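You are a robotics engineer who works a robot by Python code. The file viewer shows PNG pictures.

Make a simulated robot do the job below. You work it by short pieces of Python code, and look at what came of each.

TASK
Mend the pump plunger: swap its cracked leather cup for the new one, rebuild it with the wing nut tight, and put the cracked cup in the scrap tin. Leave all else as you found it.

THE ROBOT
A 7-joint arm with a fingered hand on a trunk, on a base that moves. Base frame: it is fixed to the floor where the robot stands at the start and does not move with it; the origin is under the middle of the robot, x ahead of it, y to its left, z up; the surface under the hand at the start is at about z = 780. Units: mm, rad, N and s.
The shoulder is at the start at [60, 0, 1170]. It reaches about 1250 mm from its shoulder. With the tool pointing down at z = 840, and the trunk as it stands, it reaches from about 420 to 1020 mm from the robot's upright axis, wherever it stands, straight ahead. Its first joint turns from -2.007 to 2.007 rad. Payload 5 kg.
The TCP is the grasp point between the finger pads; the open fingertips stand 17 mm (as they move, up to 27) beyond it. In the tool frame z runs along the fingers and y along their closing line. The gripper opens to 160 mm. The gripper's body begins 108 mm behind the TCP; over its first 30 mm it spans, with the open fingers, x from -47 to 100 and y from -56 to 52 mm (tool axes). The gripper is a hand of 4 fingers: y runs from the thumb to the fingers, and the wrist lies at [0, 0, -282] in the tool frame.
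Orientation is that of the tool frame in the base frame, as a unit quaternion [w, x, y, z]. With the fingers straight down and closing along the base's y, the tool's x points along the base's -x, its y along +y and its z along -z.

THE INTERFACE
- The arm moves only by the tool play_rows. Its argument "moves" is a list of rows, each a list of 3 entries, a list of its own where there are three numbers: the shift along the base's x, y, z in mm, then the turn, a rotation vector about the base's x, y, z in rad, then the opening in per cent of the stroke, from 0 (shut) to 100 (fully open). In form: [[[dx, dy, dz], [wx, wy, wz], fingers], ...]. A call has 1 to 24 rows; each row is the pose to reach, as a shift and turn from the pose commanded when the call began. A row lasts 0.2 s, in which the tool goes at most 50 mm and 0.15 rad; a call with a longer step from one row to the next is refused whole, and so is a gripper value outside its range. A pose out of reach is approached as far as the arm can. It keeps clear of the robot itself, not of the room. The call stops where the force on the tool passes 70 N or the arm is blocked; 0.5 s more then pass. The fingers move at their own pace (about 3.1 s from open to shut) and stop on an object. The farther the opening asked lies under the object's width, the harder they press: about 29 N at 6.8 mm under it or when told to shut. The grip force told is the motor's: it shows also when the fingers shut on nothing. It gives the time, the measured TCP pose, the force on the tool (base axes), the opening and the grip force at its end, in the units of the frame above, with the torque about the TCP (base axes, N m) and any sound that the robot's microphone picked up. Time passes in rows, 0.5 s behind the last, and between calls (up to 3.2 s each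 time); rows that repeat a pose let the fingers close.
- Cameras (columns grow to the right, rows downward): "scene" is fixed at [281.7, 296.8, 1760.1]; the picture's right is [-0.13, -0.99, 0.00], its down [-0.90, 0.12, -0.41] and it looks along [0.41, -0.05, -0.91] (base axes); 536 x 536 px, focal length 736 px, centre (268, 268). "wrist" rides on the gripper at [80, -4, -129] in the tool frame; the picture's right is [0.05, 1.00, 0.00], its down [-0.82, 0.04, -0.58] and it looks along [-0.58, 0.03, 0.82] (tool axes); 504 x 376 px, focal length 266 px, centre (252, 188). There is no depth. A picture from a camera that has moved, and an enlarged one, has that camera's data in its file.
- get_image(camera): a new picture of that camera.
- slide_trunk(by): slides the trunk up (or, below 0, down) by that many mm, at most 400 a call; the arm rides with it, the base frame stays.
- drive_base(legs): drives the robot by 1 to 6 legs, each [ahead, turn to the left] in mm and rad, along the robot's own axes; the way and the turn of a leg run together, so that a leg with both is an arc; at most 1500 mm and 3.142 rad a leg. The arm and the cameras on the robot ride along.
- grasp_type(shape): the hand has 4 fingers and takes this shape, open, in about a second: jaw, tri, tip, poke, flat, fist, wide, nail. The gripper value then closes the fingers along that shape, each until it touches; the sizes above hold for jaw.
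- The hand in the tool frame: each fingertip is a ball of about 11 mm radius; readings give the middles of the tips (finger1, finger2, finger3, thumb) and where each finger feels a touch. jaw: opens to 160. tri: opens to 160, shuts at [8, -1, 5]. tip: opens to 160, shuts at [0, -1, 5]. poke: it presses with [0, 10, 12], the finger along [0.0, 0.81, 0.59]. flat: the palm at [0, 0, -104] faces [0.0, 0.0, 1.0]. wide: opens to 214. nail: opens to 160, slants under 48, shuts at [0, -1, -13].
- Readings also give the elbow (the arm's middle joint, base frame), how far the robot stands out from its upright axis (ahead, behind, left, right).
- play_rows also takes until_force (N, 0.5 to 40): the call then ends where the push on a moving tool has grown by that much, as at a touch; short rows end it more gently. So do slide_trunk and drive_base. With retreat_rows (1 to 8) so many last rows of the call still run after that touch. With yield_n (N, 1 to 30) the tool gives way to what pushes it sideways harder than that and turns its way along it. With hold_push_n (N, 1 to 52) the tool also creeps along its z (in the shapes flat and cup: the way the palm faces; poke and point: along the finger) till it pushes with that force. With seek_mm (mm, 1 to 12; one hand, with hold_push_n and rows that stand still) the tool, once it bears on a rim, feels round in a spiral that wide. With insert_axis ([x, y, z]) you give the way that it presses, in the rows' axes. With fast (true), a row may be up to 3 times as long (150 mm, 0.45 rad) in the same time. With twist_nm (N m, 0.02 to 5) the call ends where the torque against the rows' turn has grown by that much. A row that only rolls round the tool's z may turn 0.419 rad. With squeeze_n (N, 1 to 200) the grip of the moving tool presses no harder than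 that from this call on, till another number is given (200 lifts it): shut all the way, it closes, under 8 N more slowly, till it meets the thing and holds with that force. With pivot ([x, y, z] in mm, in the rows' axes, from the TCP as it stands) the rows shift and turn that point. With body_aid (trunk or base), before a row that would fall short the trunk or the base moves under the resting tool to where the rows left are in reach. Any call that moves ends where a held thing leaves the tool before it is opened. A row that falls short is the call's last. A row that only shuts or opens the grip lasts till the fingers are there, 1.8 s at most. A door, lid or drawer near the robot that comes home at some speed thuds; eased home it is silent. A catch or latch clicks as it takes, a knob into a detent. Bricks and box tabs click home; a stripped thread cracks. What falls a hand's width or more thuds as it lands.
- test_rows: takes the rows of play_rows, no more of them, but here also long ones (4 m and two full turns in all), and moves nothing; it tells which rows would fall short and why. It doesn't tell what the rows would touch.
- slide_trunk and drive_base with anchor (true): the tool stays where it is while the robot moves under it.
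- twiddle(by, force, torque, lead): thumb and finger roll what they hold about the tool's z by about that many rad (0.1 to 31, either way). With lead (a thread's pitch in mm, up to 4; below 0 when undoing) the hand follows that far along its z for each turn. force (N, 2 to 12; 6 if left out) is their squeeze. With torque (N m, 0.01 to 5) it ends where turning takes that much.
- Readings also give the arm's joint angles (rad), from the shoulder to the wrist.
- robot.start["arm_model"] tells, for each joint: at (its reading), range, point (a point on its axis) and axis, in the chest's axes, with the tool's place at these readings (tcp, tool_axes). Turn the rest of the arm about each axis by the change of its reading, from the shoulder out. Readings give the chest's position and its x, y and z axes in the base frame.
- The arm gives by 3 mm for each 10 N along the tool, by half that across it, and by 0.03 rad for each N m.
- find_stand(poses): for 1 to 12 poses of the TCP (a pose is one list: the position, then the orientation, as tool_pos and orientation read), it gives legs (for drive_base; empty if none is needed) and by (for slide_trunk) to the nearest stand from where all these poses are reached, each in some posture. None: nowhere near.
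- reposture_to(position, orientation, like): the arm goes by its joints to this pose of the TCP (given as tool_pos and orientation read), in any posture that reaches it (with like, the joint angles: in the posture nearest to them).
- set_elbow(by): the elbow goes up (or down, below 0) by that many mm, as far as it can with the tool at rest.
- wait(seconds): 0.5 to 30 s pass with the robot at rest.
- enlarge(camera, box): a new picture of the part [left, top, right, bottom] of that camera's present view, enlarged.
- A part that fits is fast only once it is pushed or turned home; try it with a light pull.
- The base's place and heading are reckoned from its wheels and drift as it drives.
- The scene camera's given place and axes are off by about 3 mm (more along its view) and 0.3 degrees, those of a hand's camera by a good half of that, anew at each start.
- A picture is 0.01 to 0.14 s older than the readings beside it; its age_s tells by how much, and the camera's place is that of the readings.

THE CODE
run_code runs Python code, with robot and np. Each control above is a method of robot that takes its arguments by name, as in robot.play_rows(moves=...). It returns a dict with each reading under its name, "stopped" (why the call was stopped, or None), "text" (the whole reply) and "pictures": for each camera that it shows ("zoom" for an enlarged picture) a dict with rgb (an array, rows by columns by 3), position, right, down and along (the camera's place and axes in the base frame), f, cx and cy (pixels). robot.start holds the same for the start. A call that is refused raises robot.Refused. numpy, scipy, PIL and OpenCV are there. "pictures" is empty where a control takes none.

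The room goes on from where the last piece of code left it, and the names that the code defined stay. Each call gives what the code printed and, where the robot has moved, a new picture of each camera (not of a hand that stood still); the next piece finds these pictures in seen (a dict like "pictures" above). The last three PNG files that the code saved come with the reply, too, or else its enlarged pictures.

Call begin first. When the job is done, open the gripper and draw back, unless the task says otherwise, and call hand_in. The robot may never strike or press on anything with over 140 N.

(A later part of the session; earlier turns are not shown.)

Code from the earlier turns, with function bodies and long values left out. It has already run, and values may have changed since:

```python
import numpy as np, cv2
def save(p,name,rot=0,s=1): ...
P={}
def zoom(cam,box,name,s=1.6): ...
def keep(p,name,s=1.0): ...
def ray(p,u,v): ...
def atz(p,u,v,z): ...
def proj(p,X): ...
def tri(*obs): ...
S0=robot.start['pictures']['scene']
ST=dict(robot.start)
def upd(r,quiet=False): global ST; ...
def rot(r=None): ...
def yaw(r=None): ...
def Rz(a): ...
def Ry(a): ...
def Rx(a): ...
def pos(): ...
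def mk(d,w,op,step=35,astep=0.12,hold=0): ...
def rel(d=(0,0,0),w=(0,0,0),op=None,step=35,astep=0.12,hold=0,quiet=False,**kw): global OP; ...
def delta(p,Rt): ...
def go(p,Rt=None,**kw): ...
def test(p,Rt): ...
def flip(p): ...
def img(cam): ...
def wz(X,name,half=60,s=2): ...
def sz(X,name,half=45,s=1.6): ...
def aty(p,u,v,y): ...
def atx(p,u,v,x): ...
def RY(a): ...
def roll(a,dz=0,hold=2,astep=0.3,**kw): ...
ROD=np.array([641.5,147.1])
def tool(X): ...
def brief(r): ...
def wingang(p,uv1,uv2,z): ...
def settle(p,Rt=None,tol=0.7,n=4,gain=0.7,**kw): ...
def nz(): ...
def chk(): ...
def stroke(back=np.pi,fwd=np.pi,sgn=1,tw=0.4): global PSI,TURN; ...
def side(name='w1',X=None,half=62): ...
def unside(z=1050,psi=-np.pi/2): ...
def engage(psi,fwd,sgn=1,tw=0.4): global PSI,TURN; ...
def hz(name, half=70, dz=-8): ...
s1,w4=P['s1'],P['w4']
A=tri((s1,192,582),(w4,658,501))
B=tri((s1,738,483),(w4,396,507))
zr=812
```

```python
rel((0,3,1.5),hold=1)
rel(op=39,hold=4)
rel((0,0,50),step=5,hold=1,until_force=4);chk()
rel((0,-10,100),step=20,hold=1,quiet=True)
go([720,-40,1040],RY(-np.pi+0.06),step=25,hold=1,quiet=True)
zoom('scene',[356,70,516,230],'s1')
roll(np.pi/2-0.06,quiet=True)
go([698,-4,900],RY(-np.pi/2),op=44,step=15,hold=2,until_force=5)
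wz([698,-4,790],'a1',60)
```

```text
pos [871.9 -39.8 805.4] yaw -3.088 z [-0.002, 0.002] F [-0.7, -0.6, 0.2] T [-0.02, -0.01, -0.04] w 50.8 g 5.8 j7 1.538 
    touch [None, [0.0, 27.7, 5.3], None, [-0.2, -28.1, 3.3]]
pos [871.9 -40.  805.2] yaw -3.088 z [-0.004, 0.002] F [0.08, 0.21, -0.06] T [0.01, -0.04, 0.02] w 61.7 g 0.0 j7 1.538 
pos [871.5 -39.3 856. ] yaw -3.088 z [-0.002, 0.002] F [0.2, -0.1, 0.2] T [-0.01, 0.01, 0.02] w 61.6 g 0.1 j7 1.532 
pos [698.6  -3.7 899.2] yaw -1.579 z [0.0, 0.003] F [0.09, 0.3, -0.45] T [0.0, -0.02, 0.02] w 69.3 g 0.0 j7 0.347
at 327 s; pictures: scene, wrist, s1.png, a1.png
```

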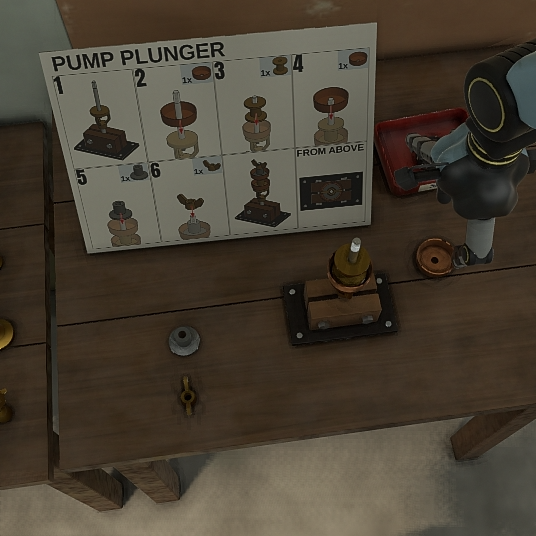

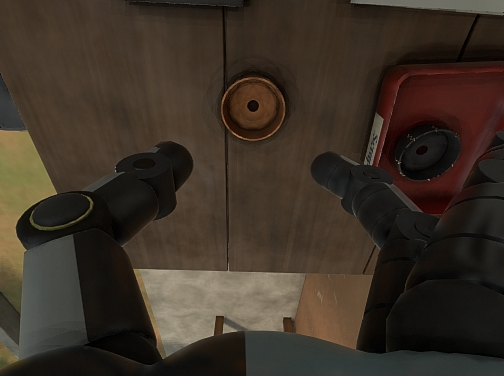

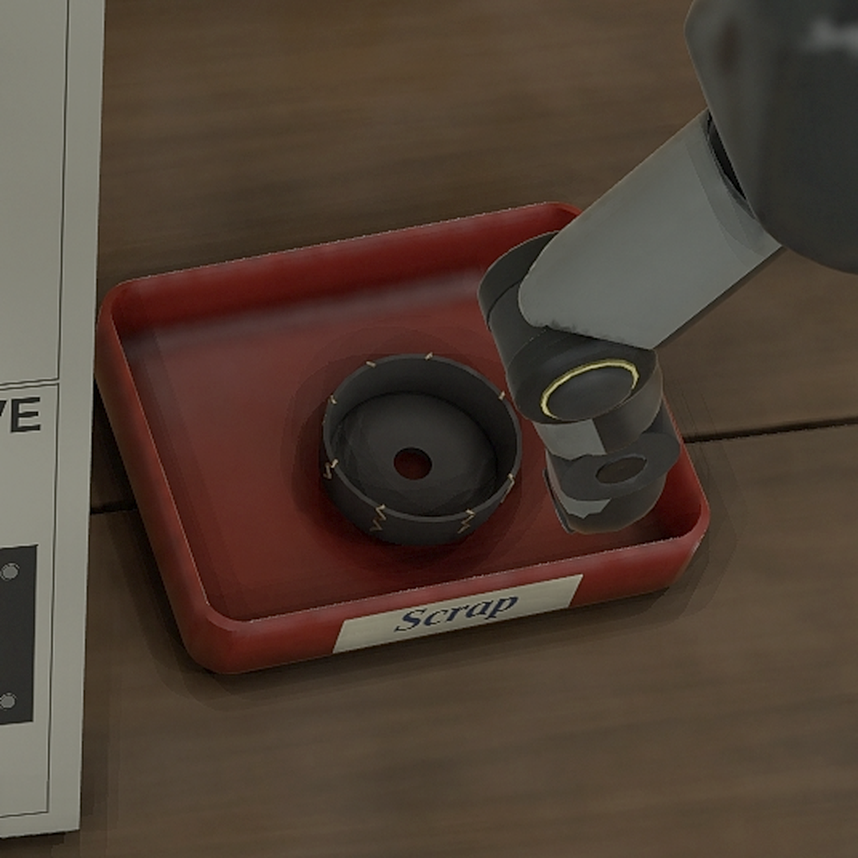

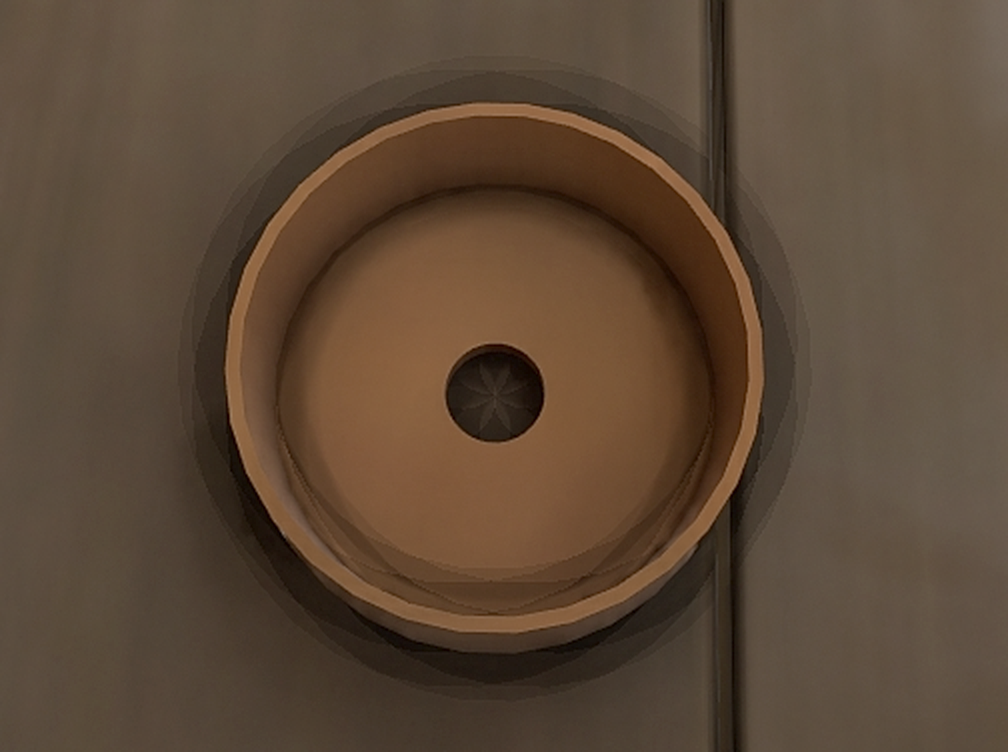

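```python
c1=atz(P['a1'],495,393,785.5);print(c1)
rel((0,-10,140),step=25,hold=1,quiet=True)
roll(np.pi,quiet=True)
go([698,-4,900],RY(np.pi/2),step=15,hold=2,until_force=5);chk()
go([698,-4,840],RY(np.pi/2),step=10,hold=2,until_force=4);chk()
wz([698,-4,790],'a2',70)
```

```text
[699.09  -3.83 785.5 ]
pos [697.9  -1.6 901. ] yaw 1.567 z [-0.006, -0.006] F [0.1, -0.04, 0.2] T [0.0, -0.02, 0.01] w 69.4 g 0.0 j7 -2.335 
pos [696.9  -5.6 838.9] yaw 1.574 z [0.003, 0.008] F [-0.17, 0.06, -0.33] T [0.04, 0.03, 0.0] w 69.4 g 0.1 j7 -2.295
at 341 s; pictures: scene, wrist, a2.png
```

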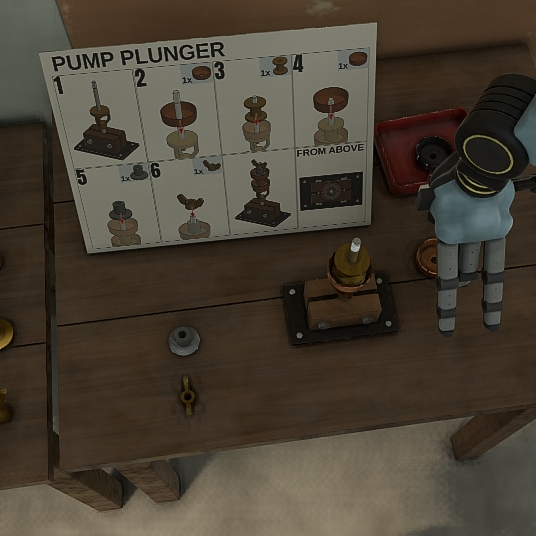

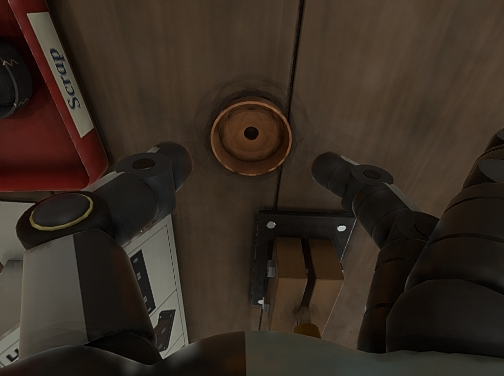

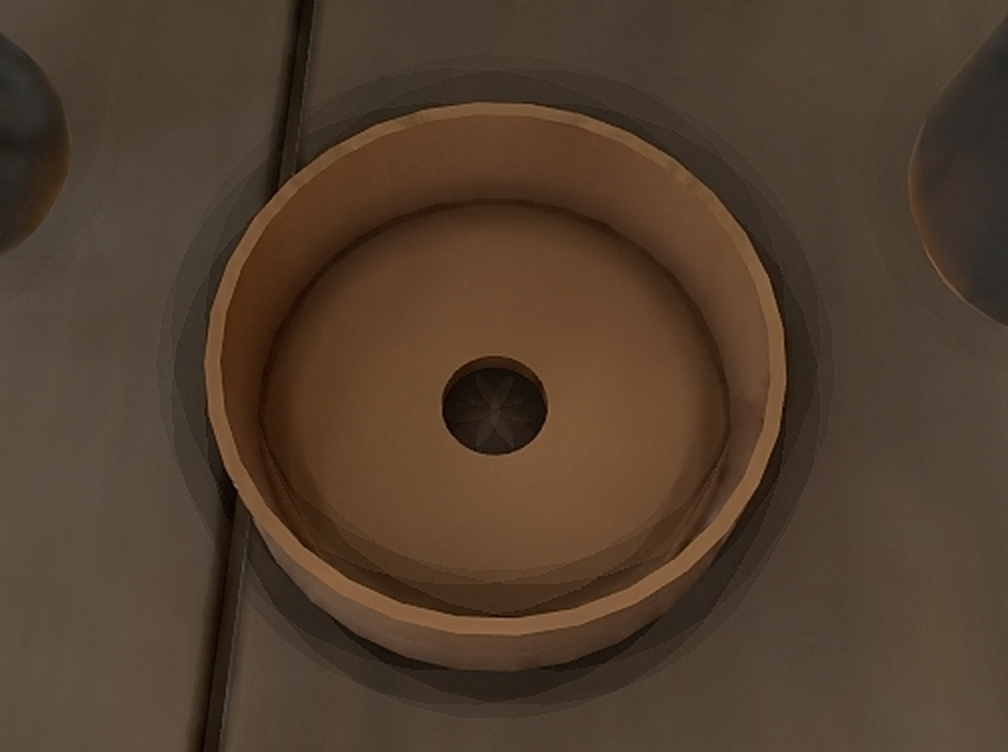

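```python
c2=atz(P['a2'],495,405,785.5);print(c2,tri((P['a1'],495,393),(P['a2'],495,405)))
C=(c1+c2)/2
go([C[0],C[1],812],RY(np.pi/2),step=5,hold=2,until_force=3);chk()
settle([C[0],C[1],812],RY(np.pi/2))
rel((0,0,-14),step=0.7,hold=2,until_force=2)
hz('h1',100)
```

```text
[697.39  -5.27 785.5 ] (array([698.2,  -4.4, 783.7]), [0.9, 0.9])
pos [700.7  -4.7 812.5] yaw 1.571 z [0.001, -0.001] F [0.03, -0.21, -0.19] T [0.0, -0.03, -0.04] w 69.4 g 0.0 j7 -2.276 
pos [698.3  -5.3 811.2] yaw 1.572 z [0.003, -0.003] F [0.0, 0.2, -0.4] T [-0.01, 0.0, -0.02] w 69.4 g 0.1 j7 -2.271 
pos [699.1  -3.3 800.5] yaw 1.572 z [0.003, -0.003] F [0.5, -0.9, -0.3] T [0.04, -0.04, -0.02] w 69.9 g 0.1 j7 -2.264 STOP:stopped in row 20: the force on the tool changed by as much as was asked; the commanded pose now lies on the row's line, as far along as the tool got
    stopped in row 20 the force on the tool changed by as much as was asked; the commanded pose now lies on the row's line, as far along as the tool got
at 350 s; pictures: scene, wrist, h1.png
```

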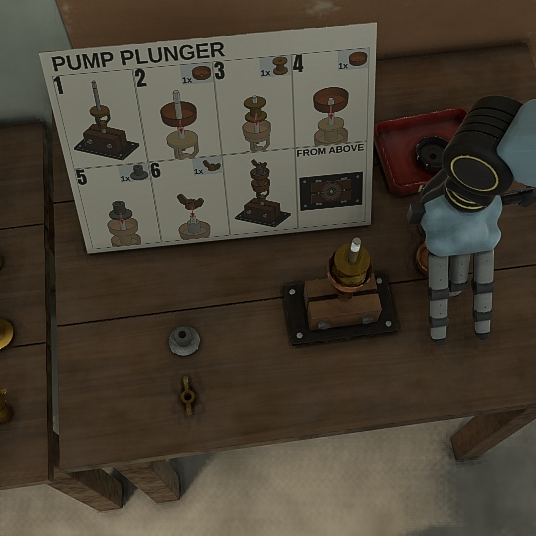

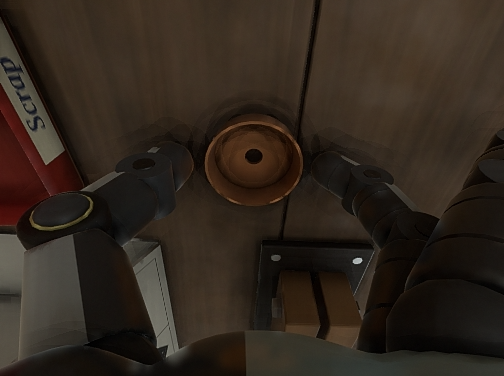

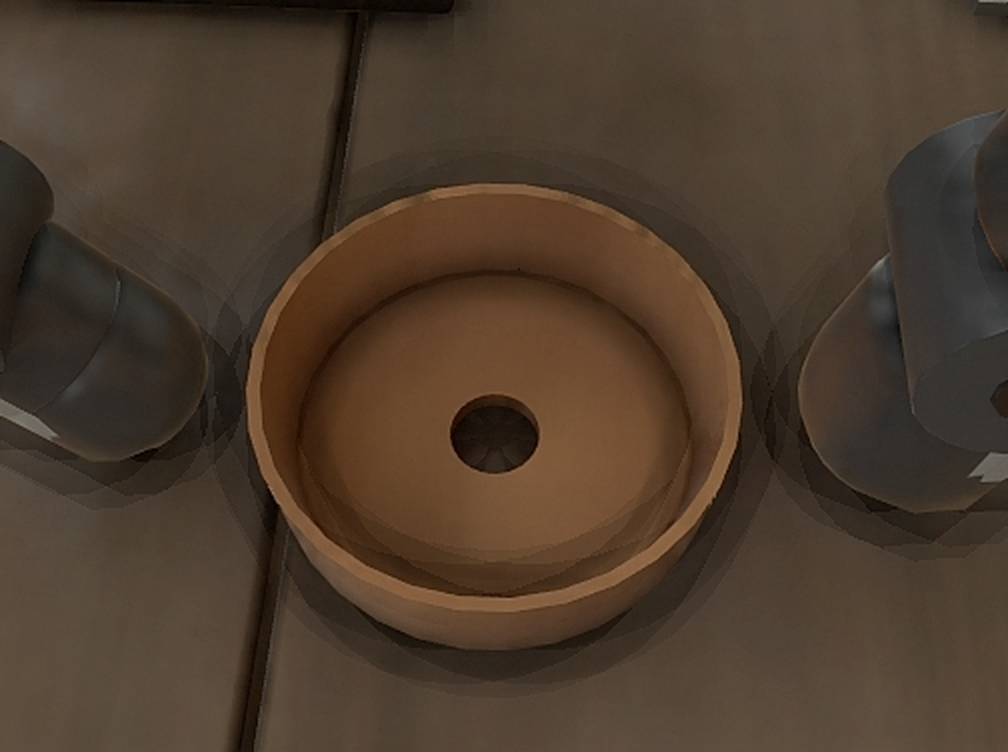

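```python
rel((-0.8,-2,0.5),hold=2)
rel(op=0,hold=6,squeeze_n=6);print(ST['fingertips'])
hz('h0',100)
rel((0,0,30),step=4,hold=2)
hz('h1',100)
```

```text
pos [697.4  -4.6 801.4] yaw 1.572 z [0.003, -0.003] F [-0.17, -0.24, 0.05] T [0.02, -0.01, 0.01] w 69.9 g 0.0 j7 -2.265 
pos [697.5  -4.6 801.4] yaw 1.572 z [0.003, -0.003] F [0.23, -0.03, 0.21] T [-0.02, 0.05, 0.0] w 51.8 g 6.4 j7 -2.265 
    touch [None, [0.0, 27.7, 4.5], None, [-1.0, -28.4, 3.3]]
[[30.1, 105.6, -0.5], [-0.2, 36.2, 6.2], [-29.3, 100.4, 2.9], [1.0, -40.2, 4.5]]
pos [697.   -6.  832.2] yaw 1.572 z [0.003, -0.003] F [-0.07, -0.07, -0.37] T [0.0, 0.02, 0.01] w 51.8 g 5.6 j7 -2.292 
    touch [None, [-1.3, 27.3, 5.2], None, [-1.5, -27.6, 2.4]]
at 356 s; pictures: scene, wrist, h0.png, h1.png
```

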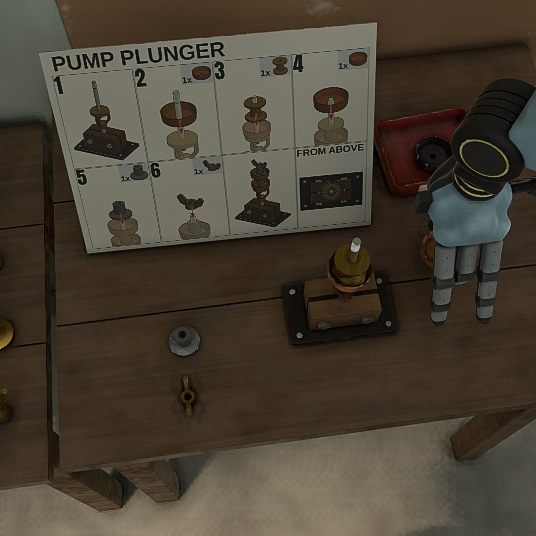

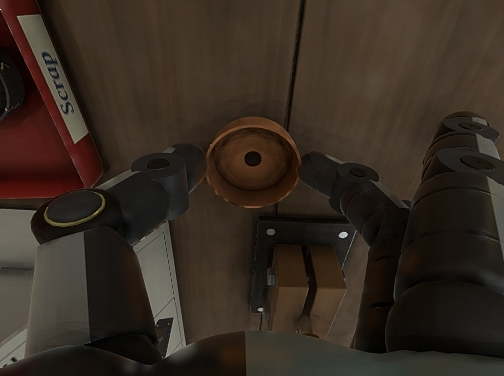

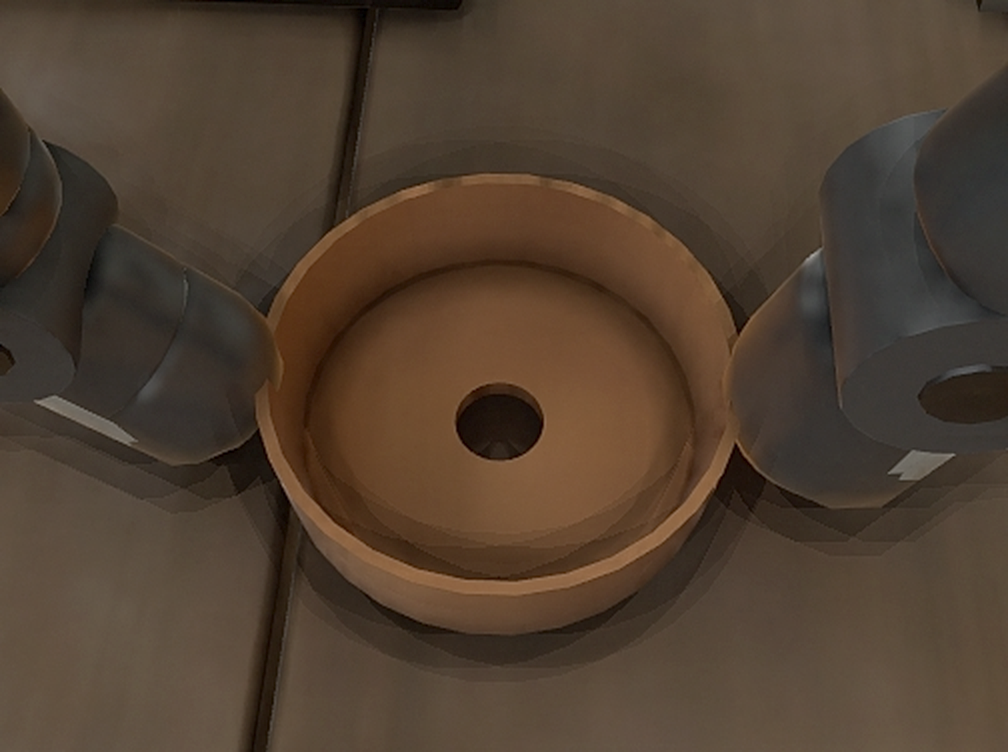

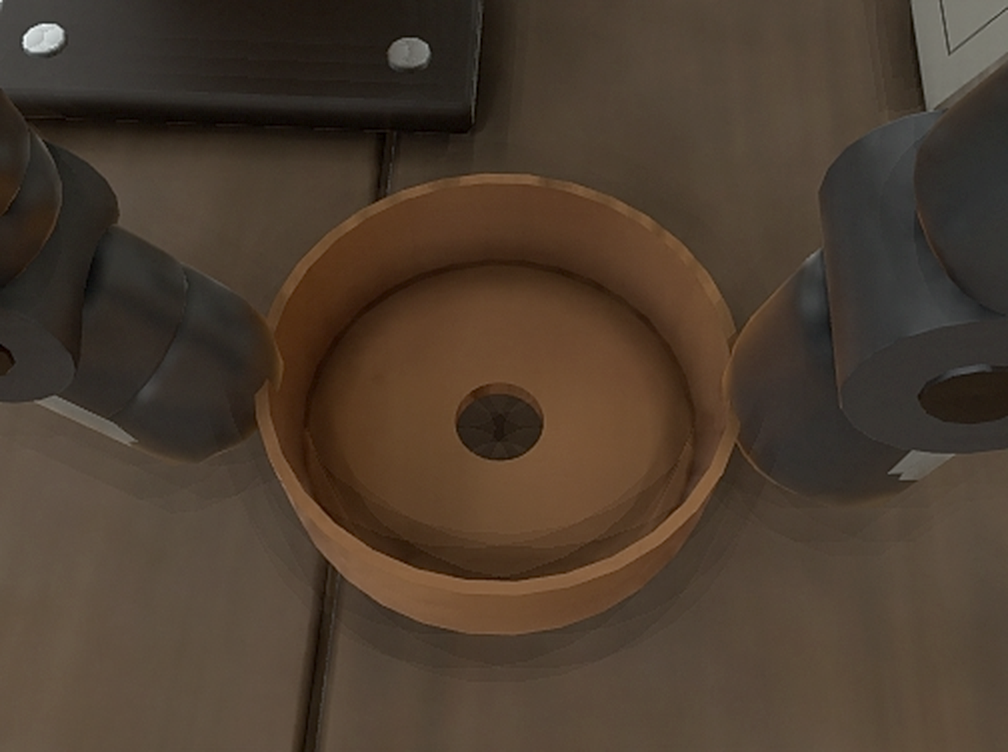

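```python
go([697,-10,1060],None,step=15,hold=1,quiet=True);chk()
roll(-np.pi/2,astep=0.12,quiet=True);chk()
go([641.4,147.2,1055],RY(0),step=12,hold=2);chk()
hz('h0',100)
go([641.4,147.2,1027],RY(0),step=4,hold=2,until_force=2);chk()
settle([641.4,147.2,1027],RY(0),n=2)
hz('h1',100)
```

```text
pos [ 640.6  148.6 1055.3] yaw -0.002 z [0.0, 0.0] F [0.4, 0.01, 0.16] T [0.03, -0.02, -0.01] w 51.8 g 5.9 j7 -0.857 
    touch [None, [-1.8, 28.1, 5.4], None, [-0.7, -28.1, 3.2]]
pos [ 642.2  146.9 1025.7] yaw -0.002 z [0.0, 0.0] F [-0.18, 0.22, -0.33] T [0.01, 0.0, 0.0] w 51.8 g 6.0 j7 -0.833 
    touch [None, [-1.2, 27.8, 5.5], None, [-1.8, -28.3, 2.7]]
pos [ 642.8  147.5 1028.6] yaw -0.002 z [0.0, 0.0] F [-0.36, 0.44, -0.42] T [0.0, -0.04, 0.0] w 51.8 g 5.9 j7 -0.833 
    touch [None, [-1.0, 27.4, 5.1], None, [-1.0, -28.4, 2.9]]
at 370 s; pictures: scene, wrist, h0.png, h1.png
```

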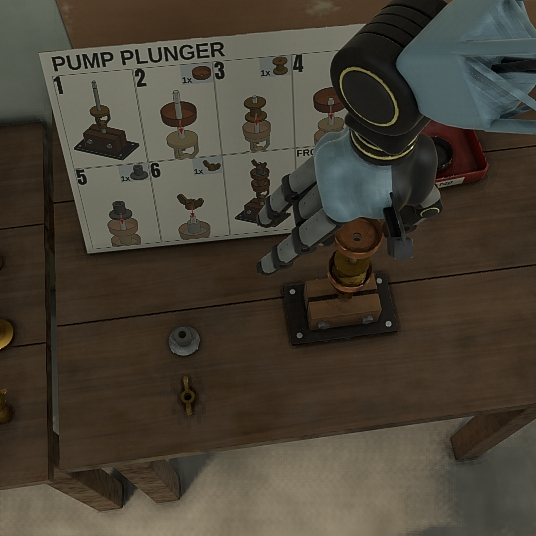

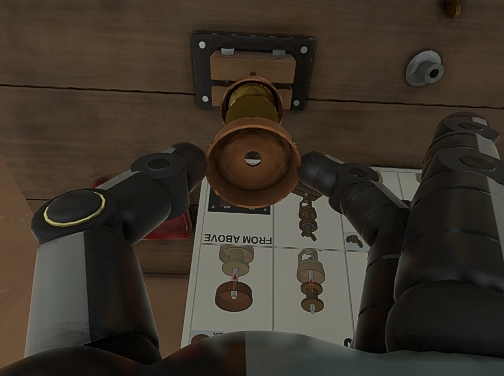

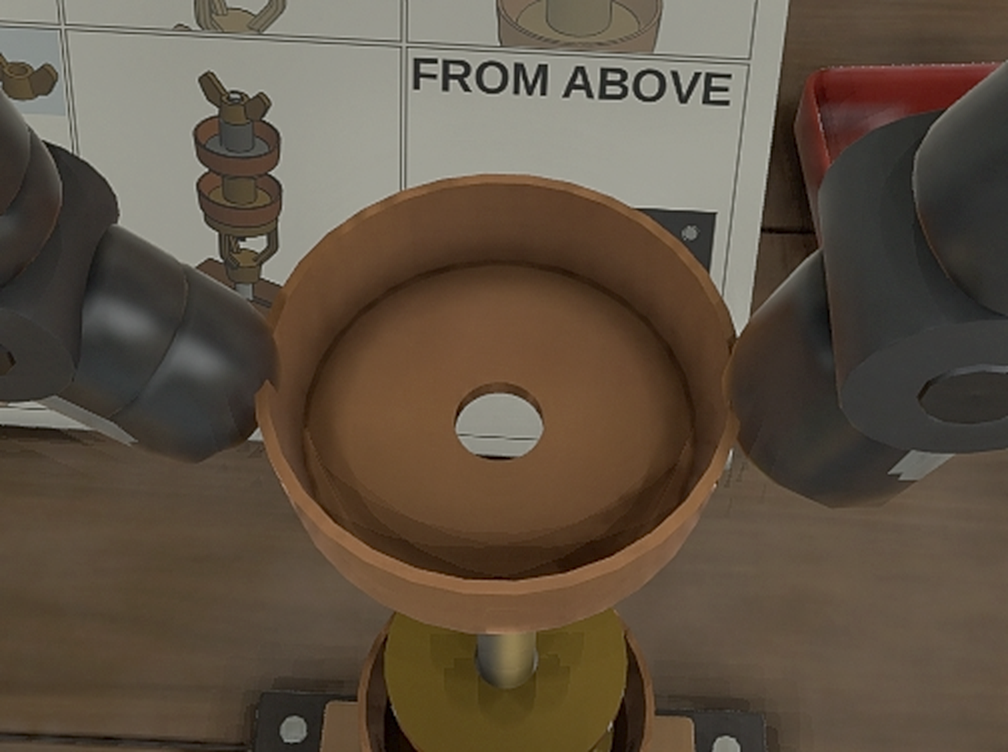

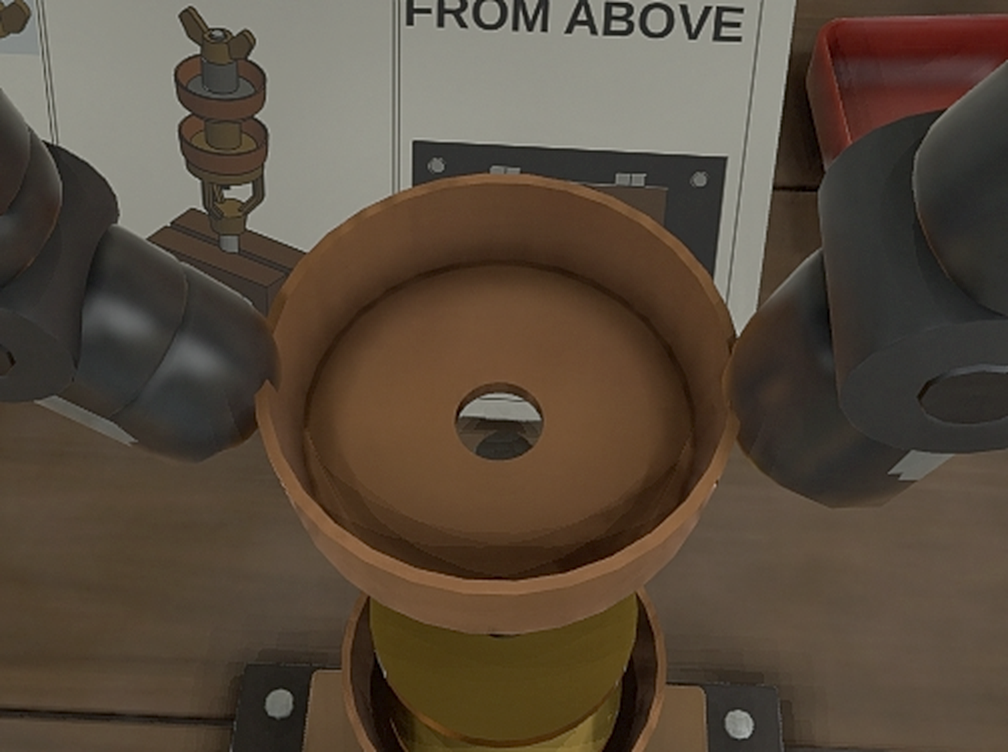

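```python
rel((0,0,-6),step=1,hold=2,until_force=2);hz('h0',50)
if not ST['stopped']:
    rel((0,0,-10),step=1,hold=2,until_force=2);hz('h1',100)
```

```text
pos [ 640.2  146.8 1022. ] yaw -0.002 z [0.0, 0.0] F [-0.41, 0.44, -0.49] T [0.0, -0.03, 0.02] w 51.8 g 6.4 j7 -0.827 
    touch [None, [-0.9, 28.9, 5.3], None, [-1.4, -28.2, 3.5]]
pos [ 640.9  146.5 1014.1] yaw -0.002 z [0.0, 0.0] F [-0.28, -0.39, 0.25] T [0.03, 0.0, -0.01] w 51.8 g 6.1 j7 -0.819 
    touch [None, [-1.2, 27.3, 5.5], None, [-1.0, -28.3, 3.2]]
at 374 s; pictures: scene, wrist, h0.png, h1.png
```

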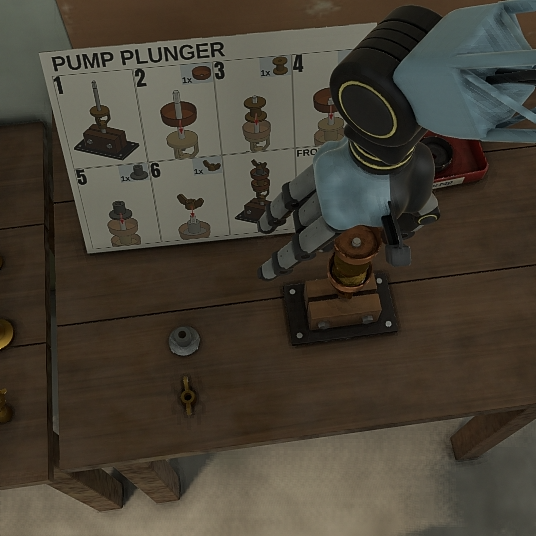

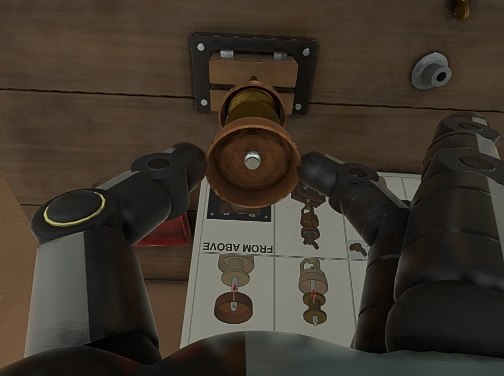

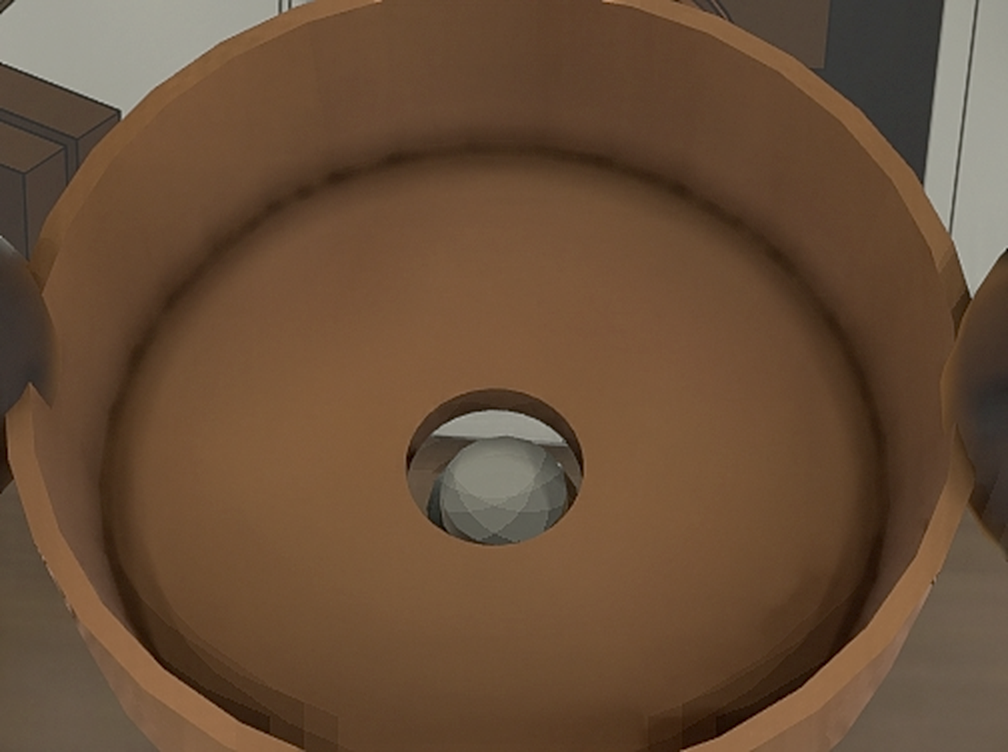

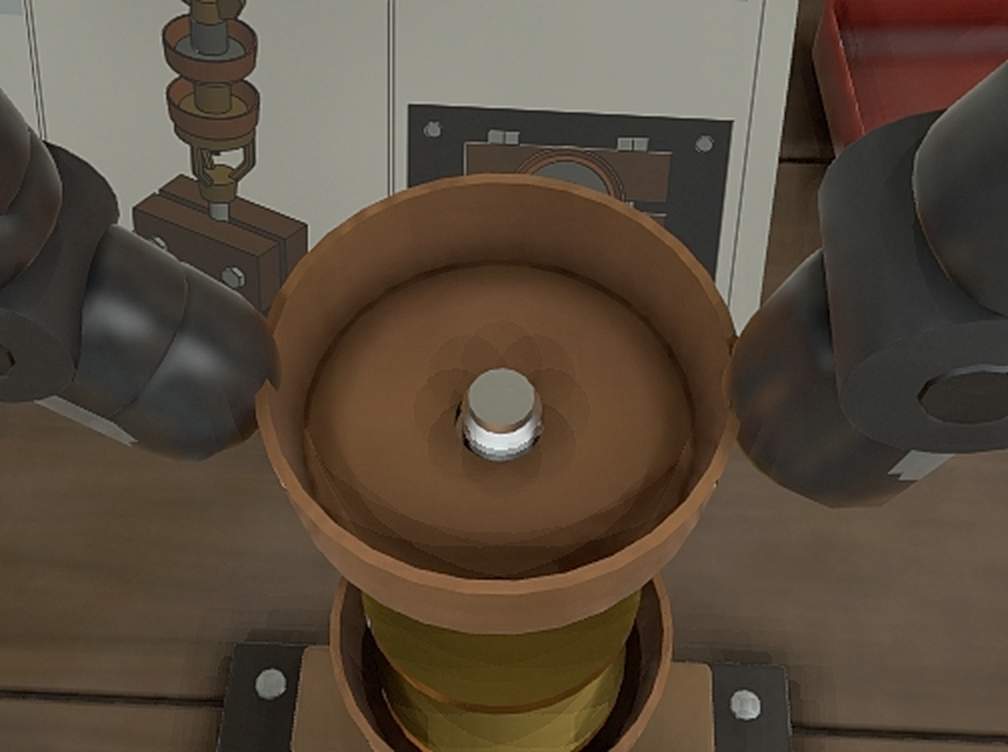

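```python
rel((0,0,-34),step=2,hold=1,until_force=3);chk()
rel((0,0,-12),step=0.7,hold=2,until_force=2.5)
hz('h1',100)
```

```text
pos [641.3 146.6 979.3] yaw -0.002 z [-0.0, -0.002] F [0.1, 0.6, -0.3] T [0.01, -0.01, 0.01] w 51.8 g 6.1 j7 -0.784 
    touch [None, [-0.8, 27.5, 4.4], None, [-1.2, -28.0, 3.4]]
pos [640.5 147.  975.6] yaw -0.002 z [0.0, 0.0] F [0.7, -0.5, -0.9] T [-0.02, 0.01, -0.01] w 51.8 g 6.3 j7 -0.78 STOP:stopped in row 12: the force on the tool changed by as much as was asked; the commanded pose now lies on the row's line, as far along as the tool got
    touch [None, [-1.5, 27.4, 5.0], None, [-0.5, -28.1, 3.6]]
    stopped in row 12 the force on the tool changed by as much as was asked; the commanded pose now lies on the row's line, as far along as the tool got
at 381 s; pictures: scene, wrist, h1.png
```

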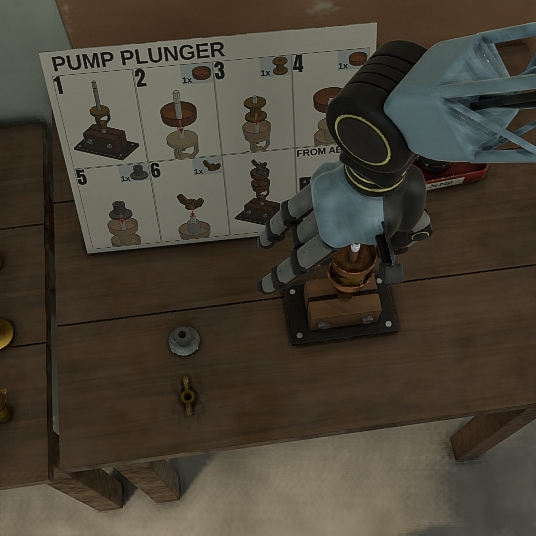

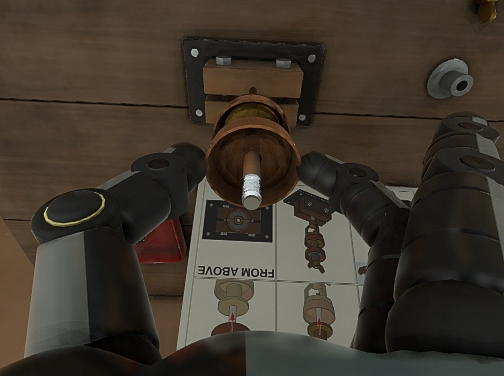

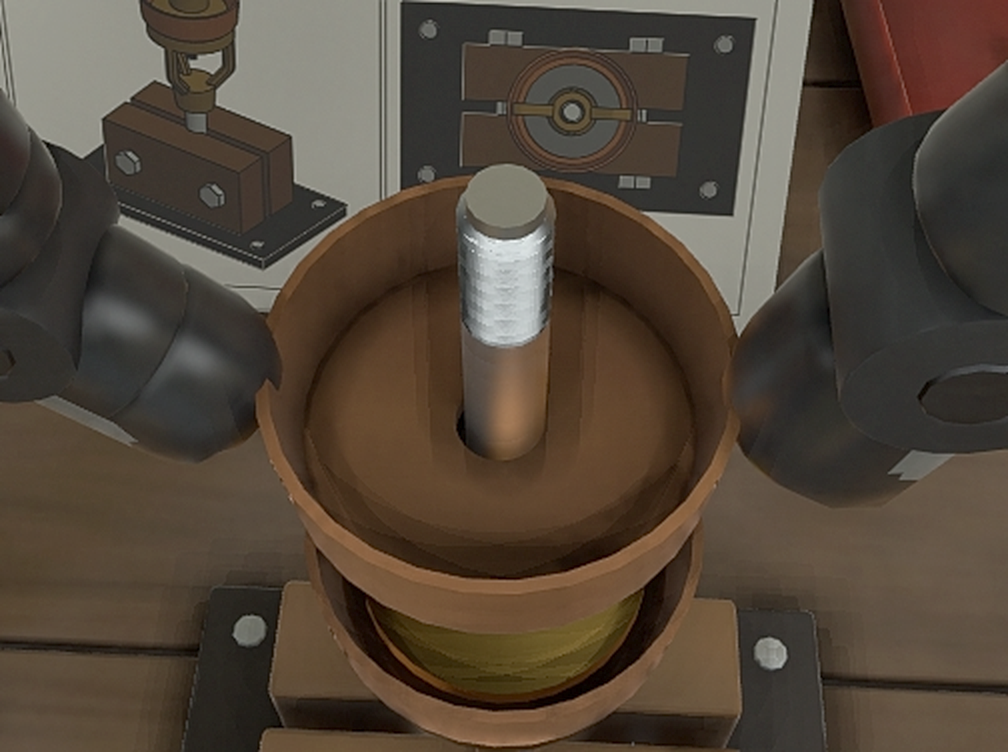

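```python
rel(op=44,hold=4);hz('h0',100)
rel((0,0,75),step=10,hold=1,until_force=4);chk()
go([621.5,370.3,1045],RY(0),op=20,step=30,hold=1,quiet=True)
go([621.5,370.3,850],RY(0),step=25,hold=2,quiet=True)
settle([621.5,370.3,850],RY(0),n=2)
rel((0,0,814.8-pos()[2]),step=4,hold=2,until_force=3);chk()
hz('h1')
```

```text
pos [640.5 147.  975.7] yaw -0.002 z [0.0, 0.0] F [0.1, -0.03, -0.1] T [0.0, 0.03, -0.01] w 69.8 g 0.1 j7 -0.78 
pos [ 641.5  146.6 1048.6] yaw -0.002 z [0.0, 0.0] F [-0.9, 0.7, -1.0] T [0.0, 0.02, 0.01] w 69.8 g 0.2 j7 -0.866 
pos [621.2 369.9 850.5] yaw 0.000 z [0.002, 0.002] F [0.2, -0.09, 0.26] T [0.02, -0.03, 0.0] w 32.0 g 0.1 j7 -0.393 
pos [622.  370.  816.2] yaw -0.000 z [0.0, 0.002] F [-0.12, 0.19, 0.13] T [-0.03, -0.02, -0.02] w 32.0 g 0.0 j7 -0.374
at 395 s; pictures: scene, wrist, h0.png, h1.png
```

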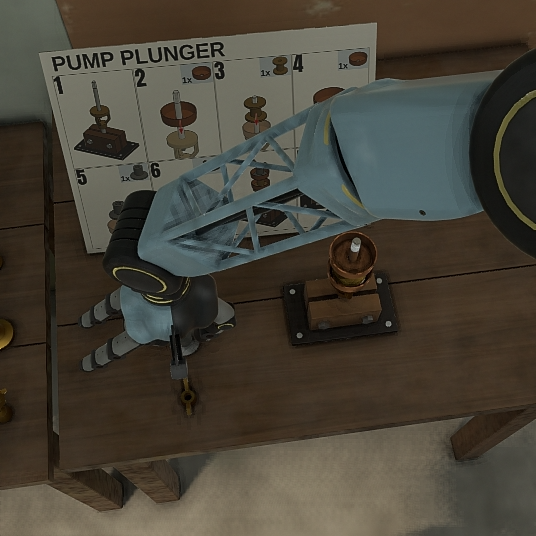

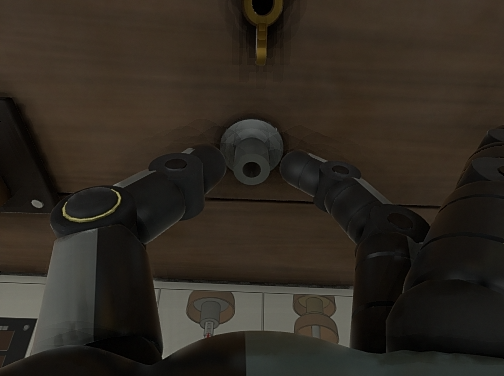

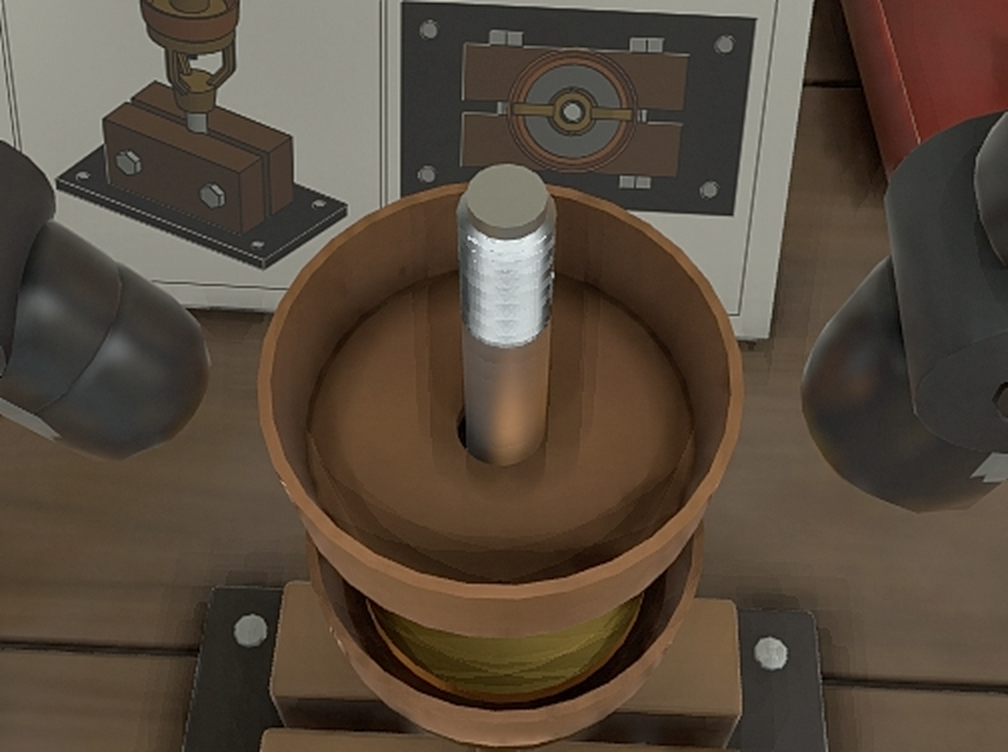

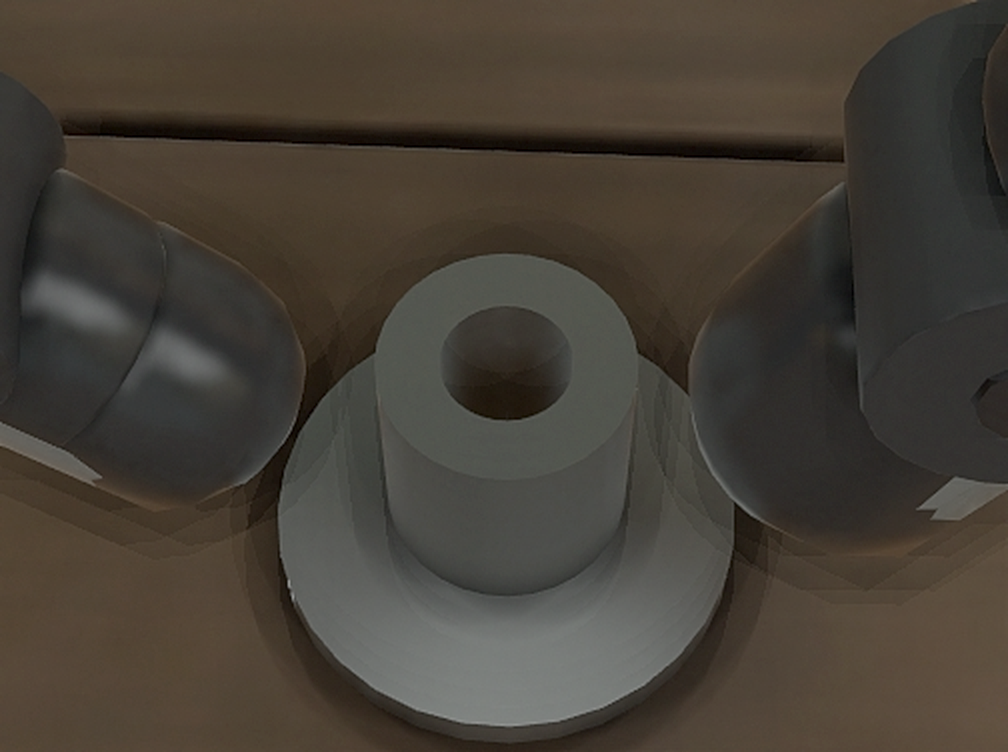

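```python
rel((0,0,-3),step=1,hold=2)
rel(op=0,hold=6,squeeze_n=8);print(ST['fingertips']);hz('h0')
rel((0,0,25),step=3,hold=3);hz('h1')
```

```text
pos [622.7 370.1 812.1] yaw -0.000 z [0.0, 0.002] F [0.02, -0.46, 0.46] T [0.01, 0.02, 0.0] w 32.0 g 0.0 j7 -0.372 
pos [622.3 369.8 812.4] yaw 0.000 z [0.002, 0.002] F [-0.13, -0.02, 0.07] T [-0.03, 0.01, 0.01] w 19.5 g 8.4 j7 -0.372 
    touch [None, [-2.0, 10.5, 6.1], None, [-1.7, -12.1, 4.2]]
[[29.5, 94.9, 5.3], [-0.4, 16.9, 6.2], [-29.9, 94.5, 5.1], [0.4, -22.4, 3.6]]
pos [620.7 369.4 839.1] yaw -0.000 z [0.0, 0.002] F [0.11, -0.06, -1.01] T [0.02, -0.03, 0.01] w 19.5 g 8.8 j7 -0.386 
    touch [None, [-1.9, 10.4, 6.1], None, [-1.3, -12.0, 4.2]]
at 402 s; pictures: scene, wrist, h0.png, h1.png
```

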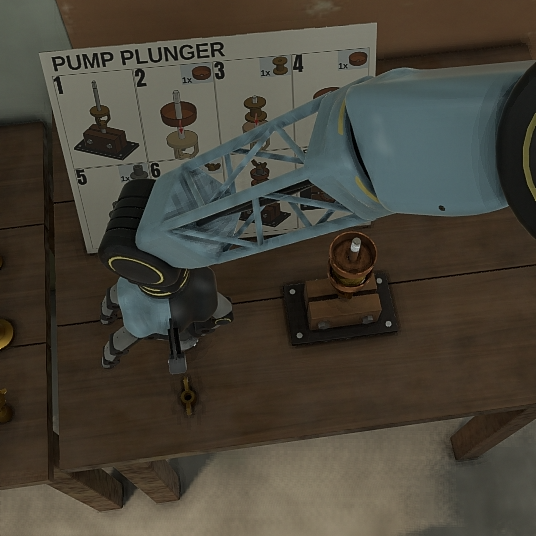

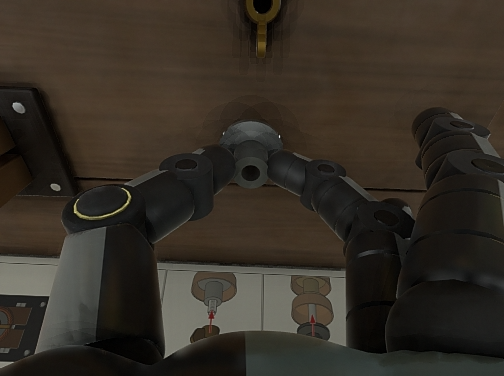

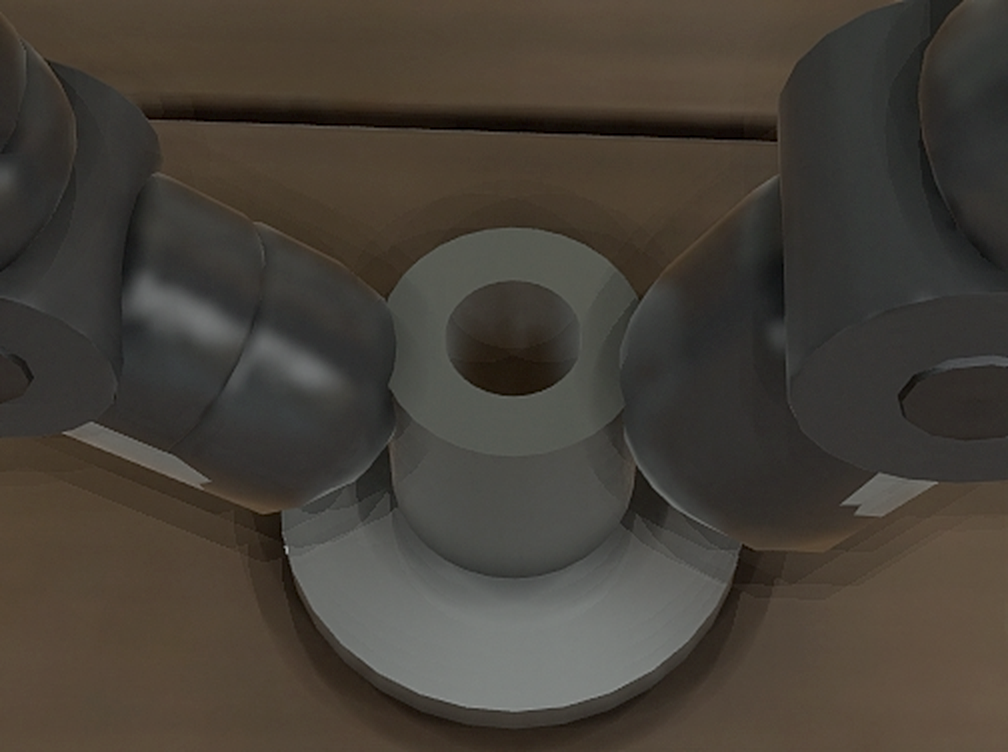

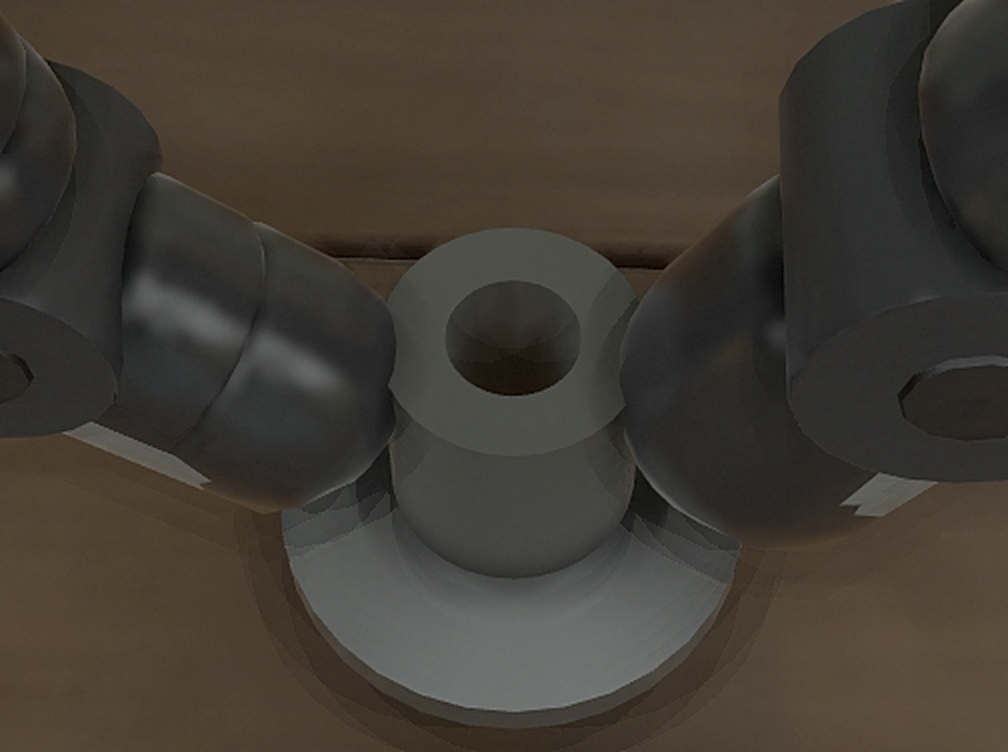

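```python
go([621,370,1056],RY(0),step=12,hold=1,quiet=True);chk()
go([641.5,147.6,1055],RY(0),step=12,hold=2);chk()
settle([641.5,147.6,1055],RY(0),n=3)
hz('h1');wz([*ROD,975],'a1',60)
```

```text
pos [ 644.   148.9 1055.6] yaw 0.000 z [-0.002, -0.004] F [-0.1, -0.08, -0.96] T [0.0, 0.0, 0.05] w 19.4 g 7.4 j7 -0.866 
    touch [None, [-1.9, 10.3, 6.0], None, [-2.3, -10.9, 3.9]]
pos [ 641.2  146.6 1054.1] yaw -0.002 z [0.002, 0.002] F [-0.17, -0.29, -0.88] T [0.04, 0.0, 0.02] w 19.7 g 8.0 j7 -0.874 
    touch [None, [-1.7, 9.8, 5.7], None, [-1.3, -11.8, 4.2]]
at 413 s; pictures: scene, wrist, h1.png, a1.png
```

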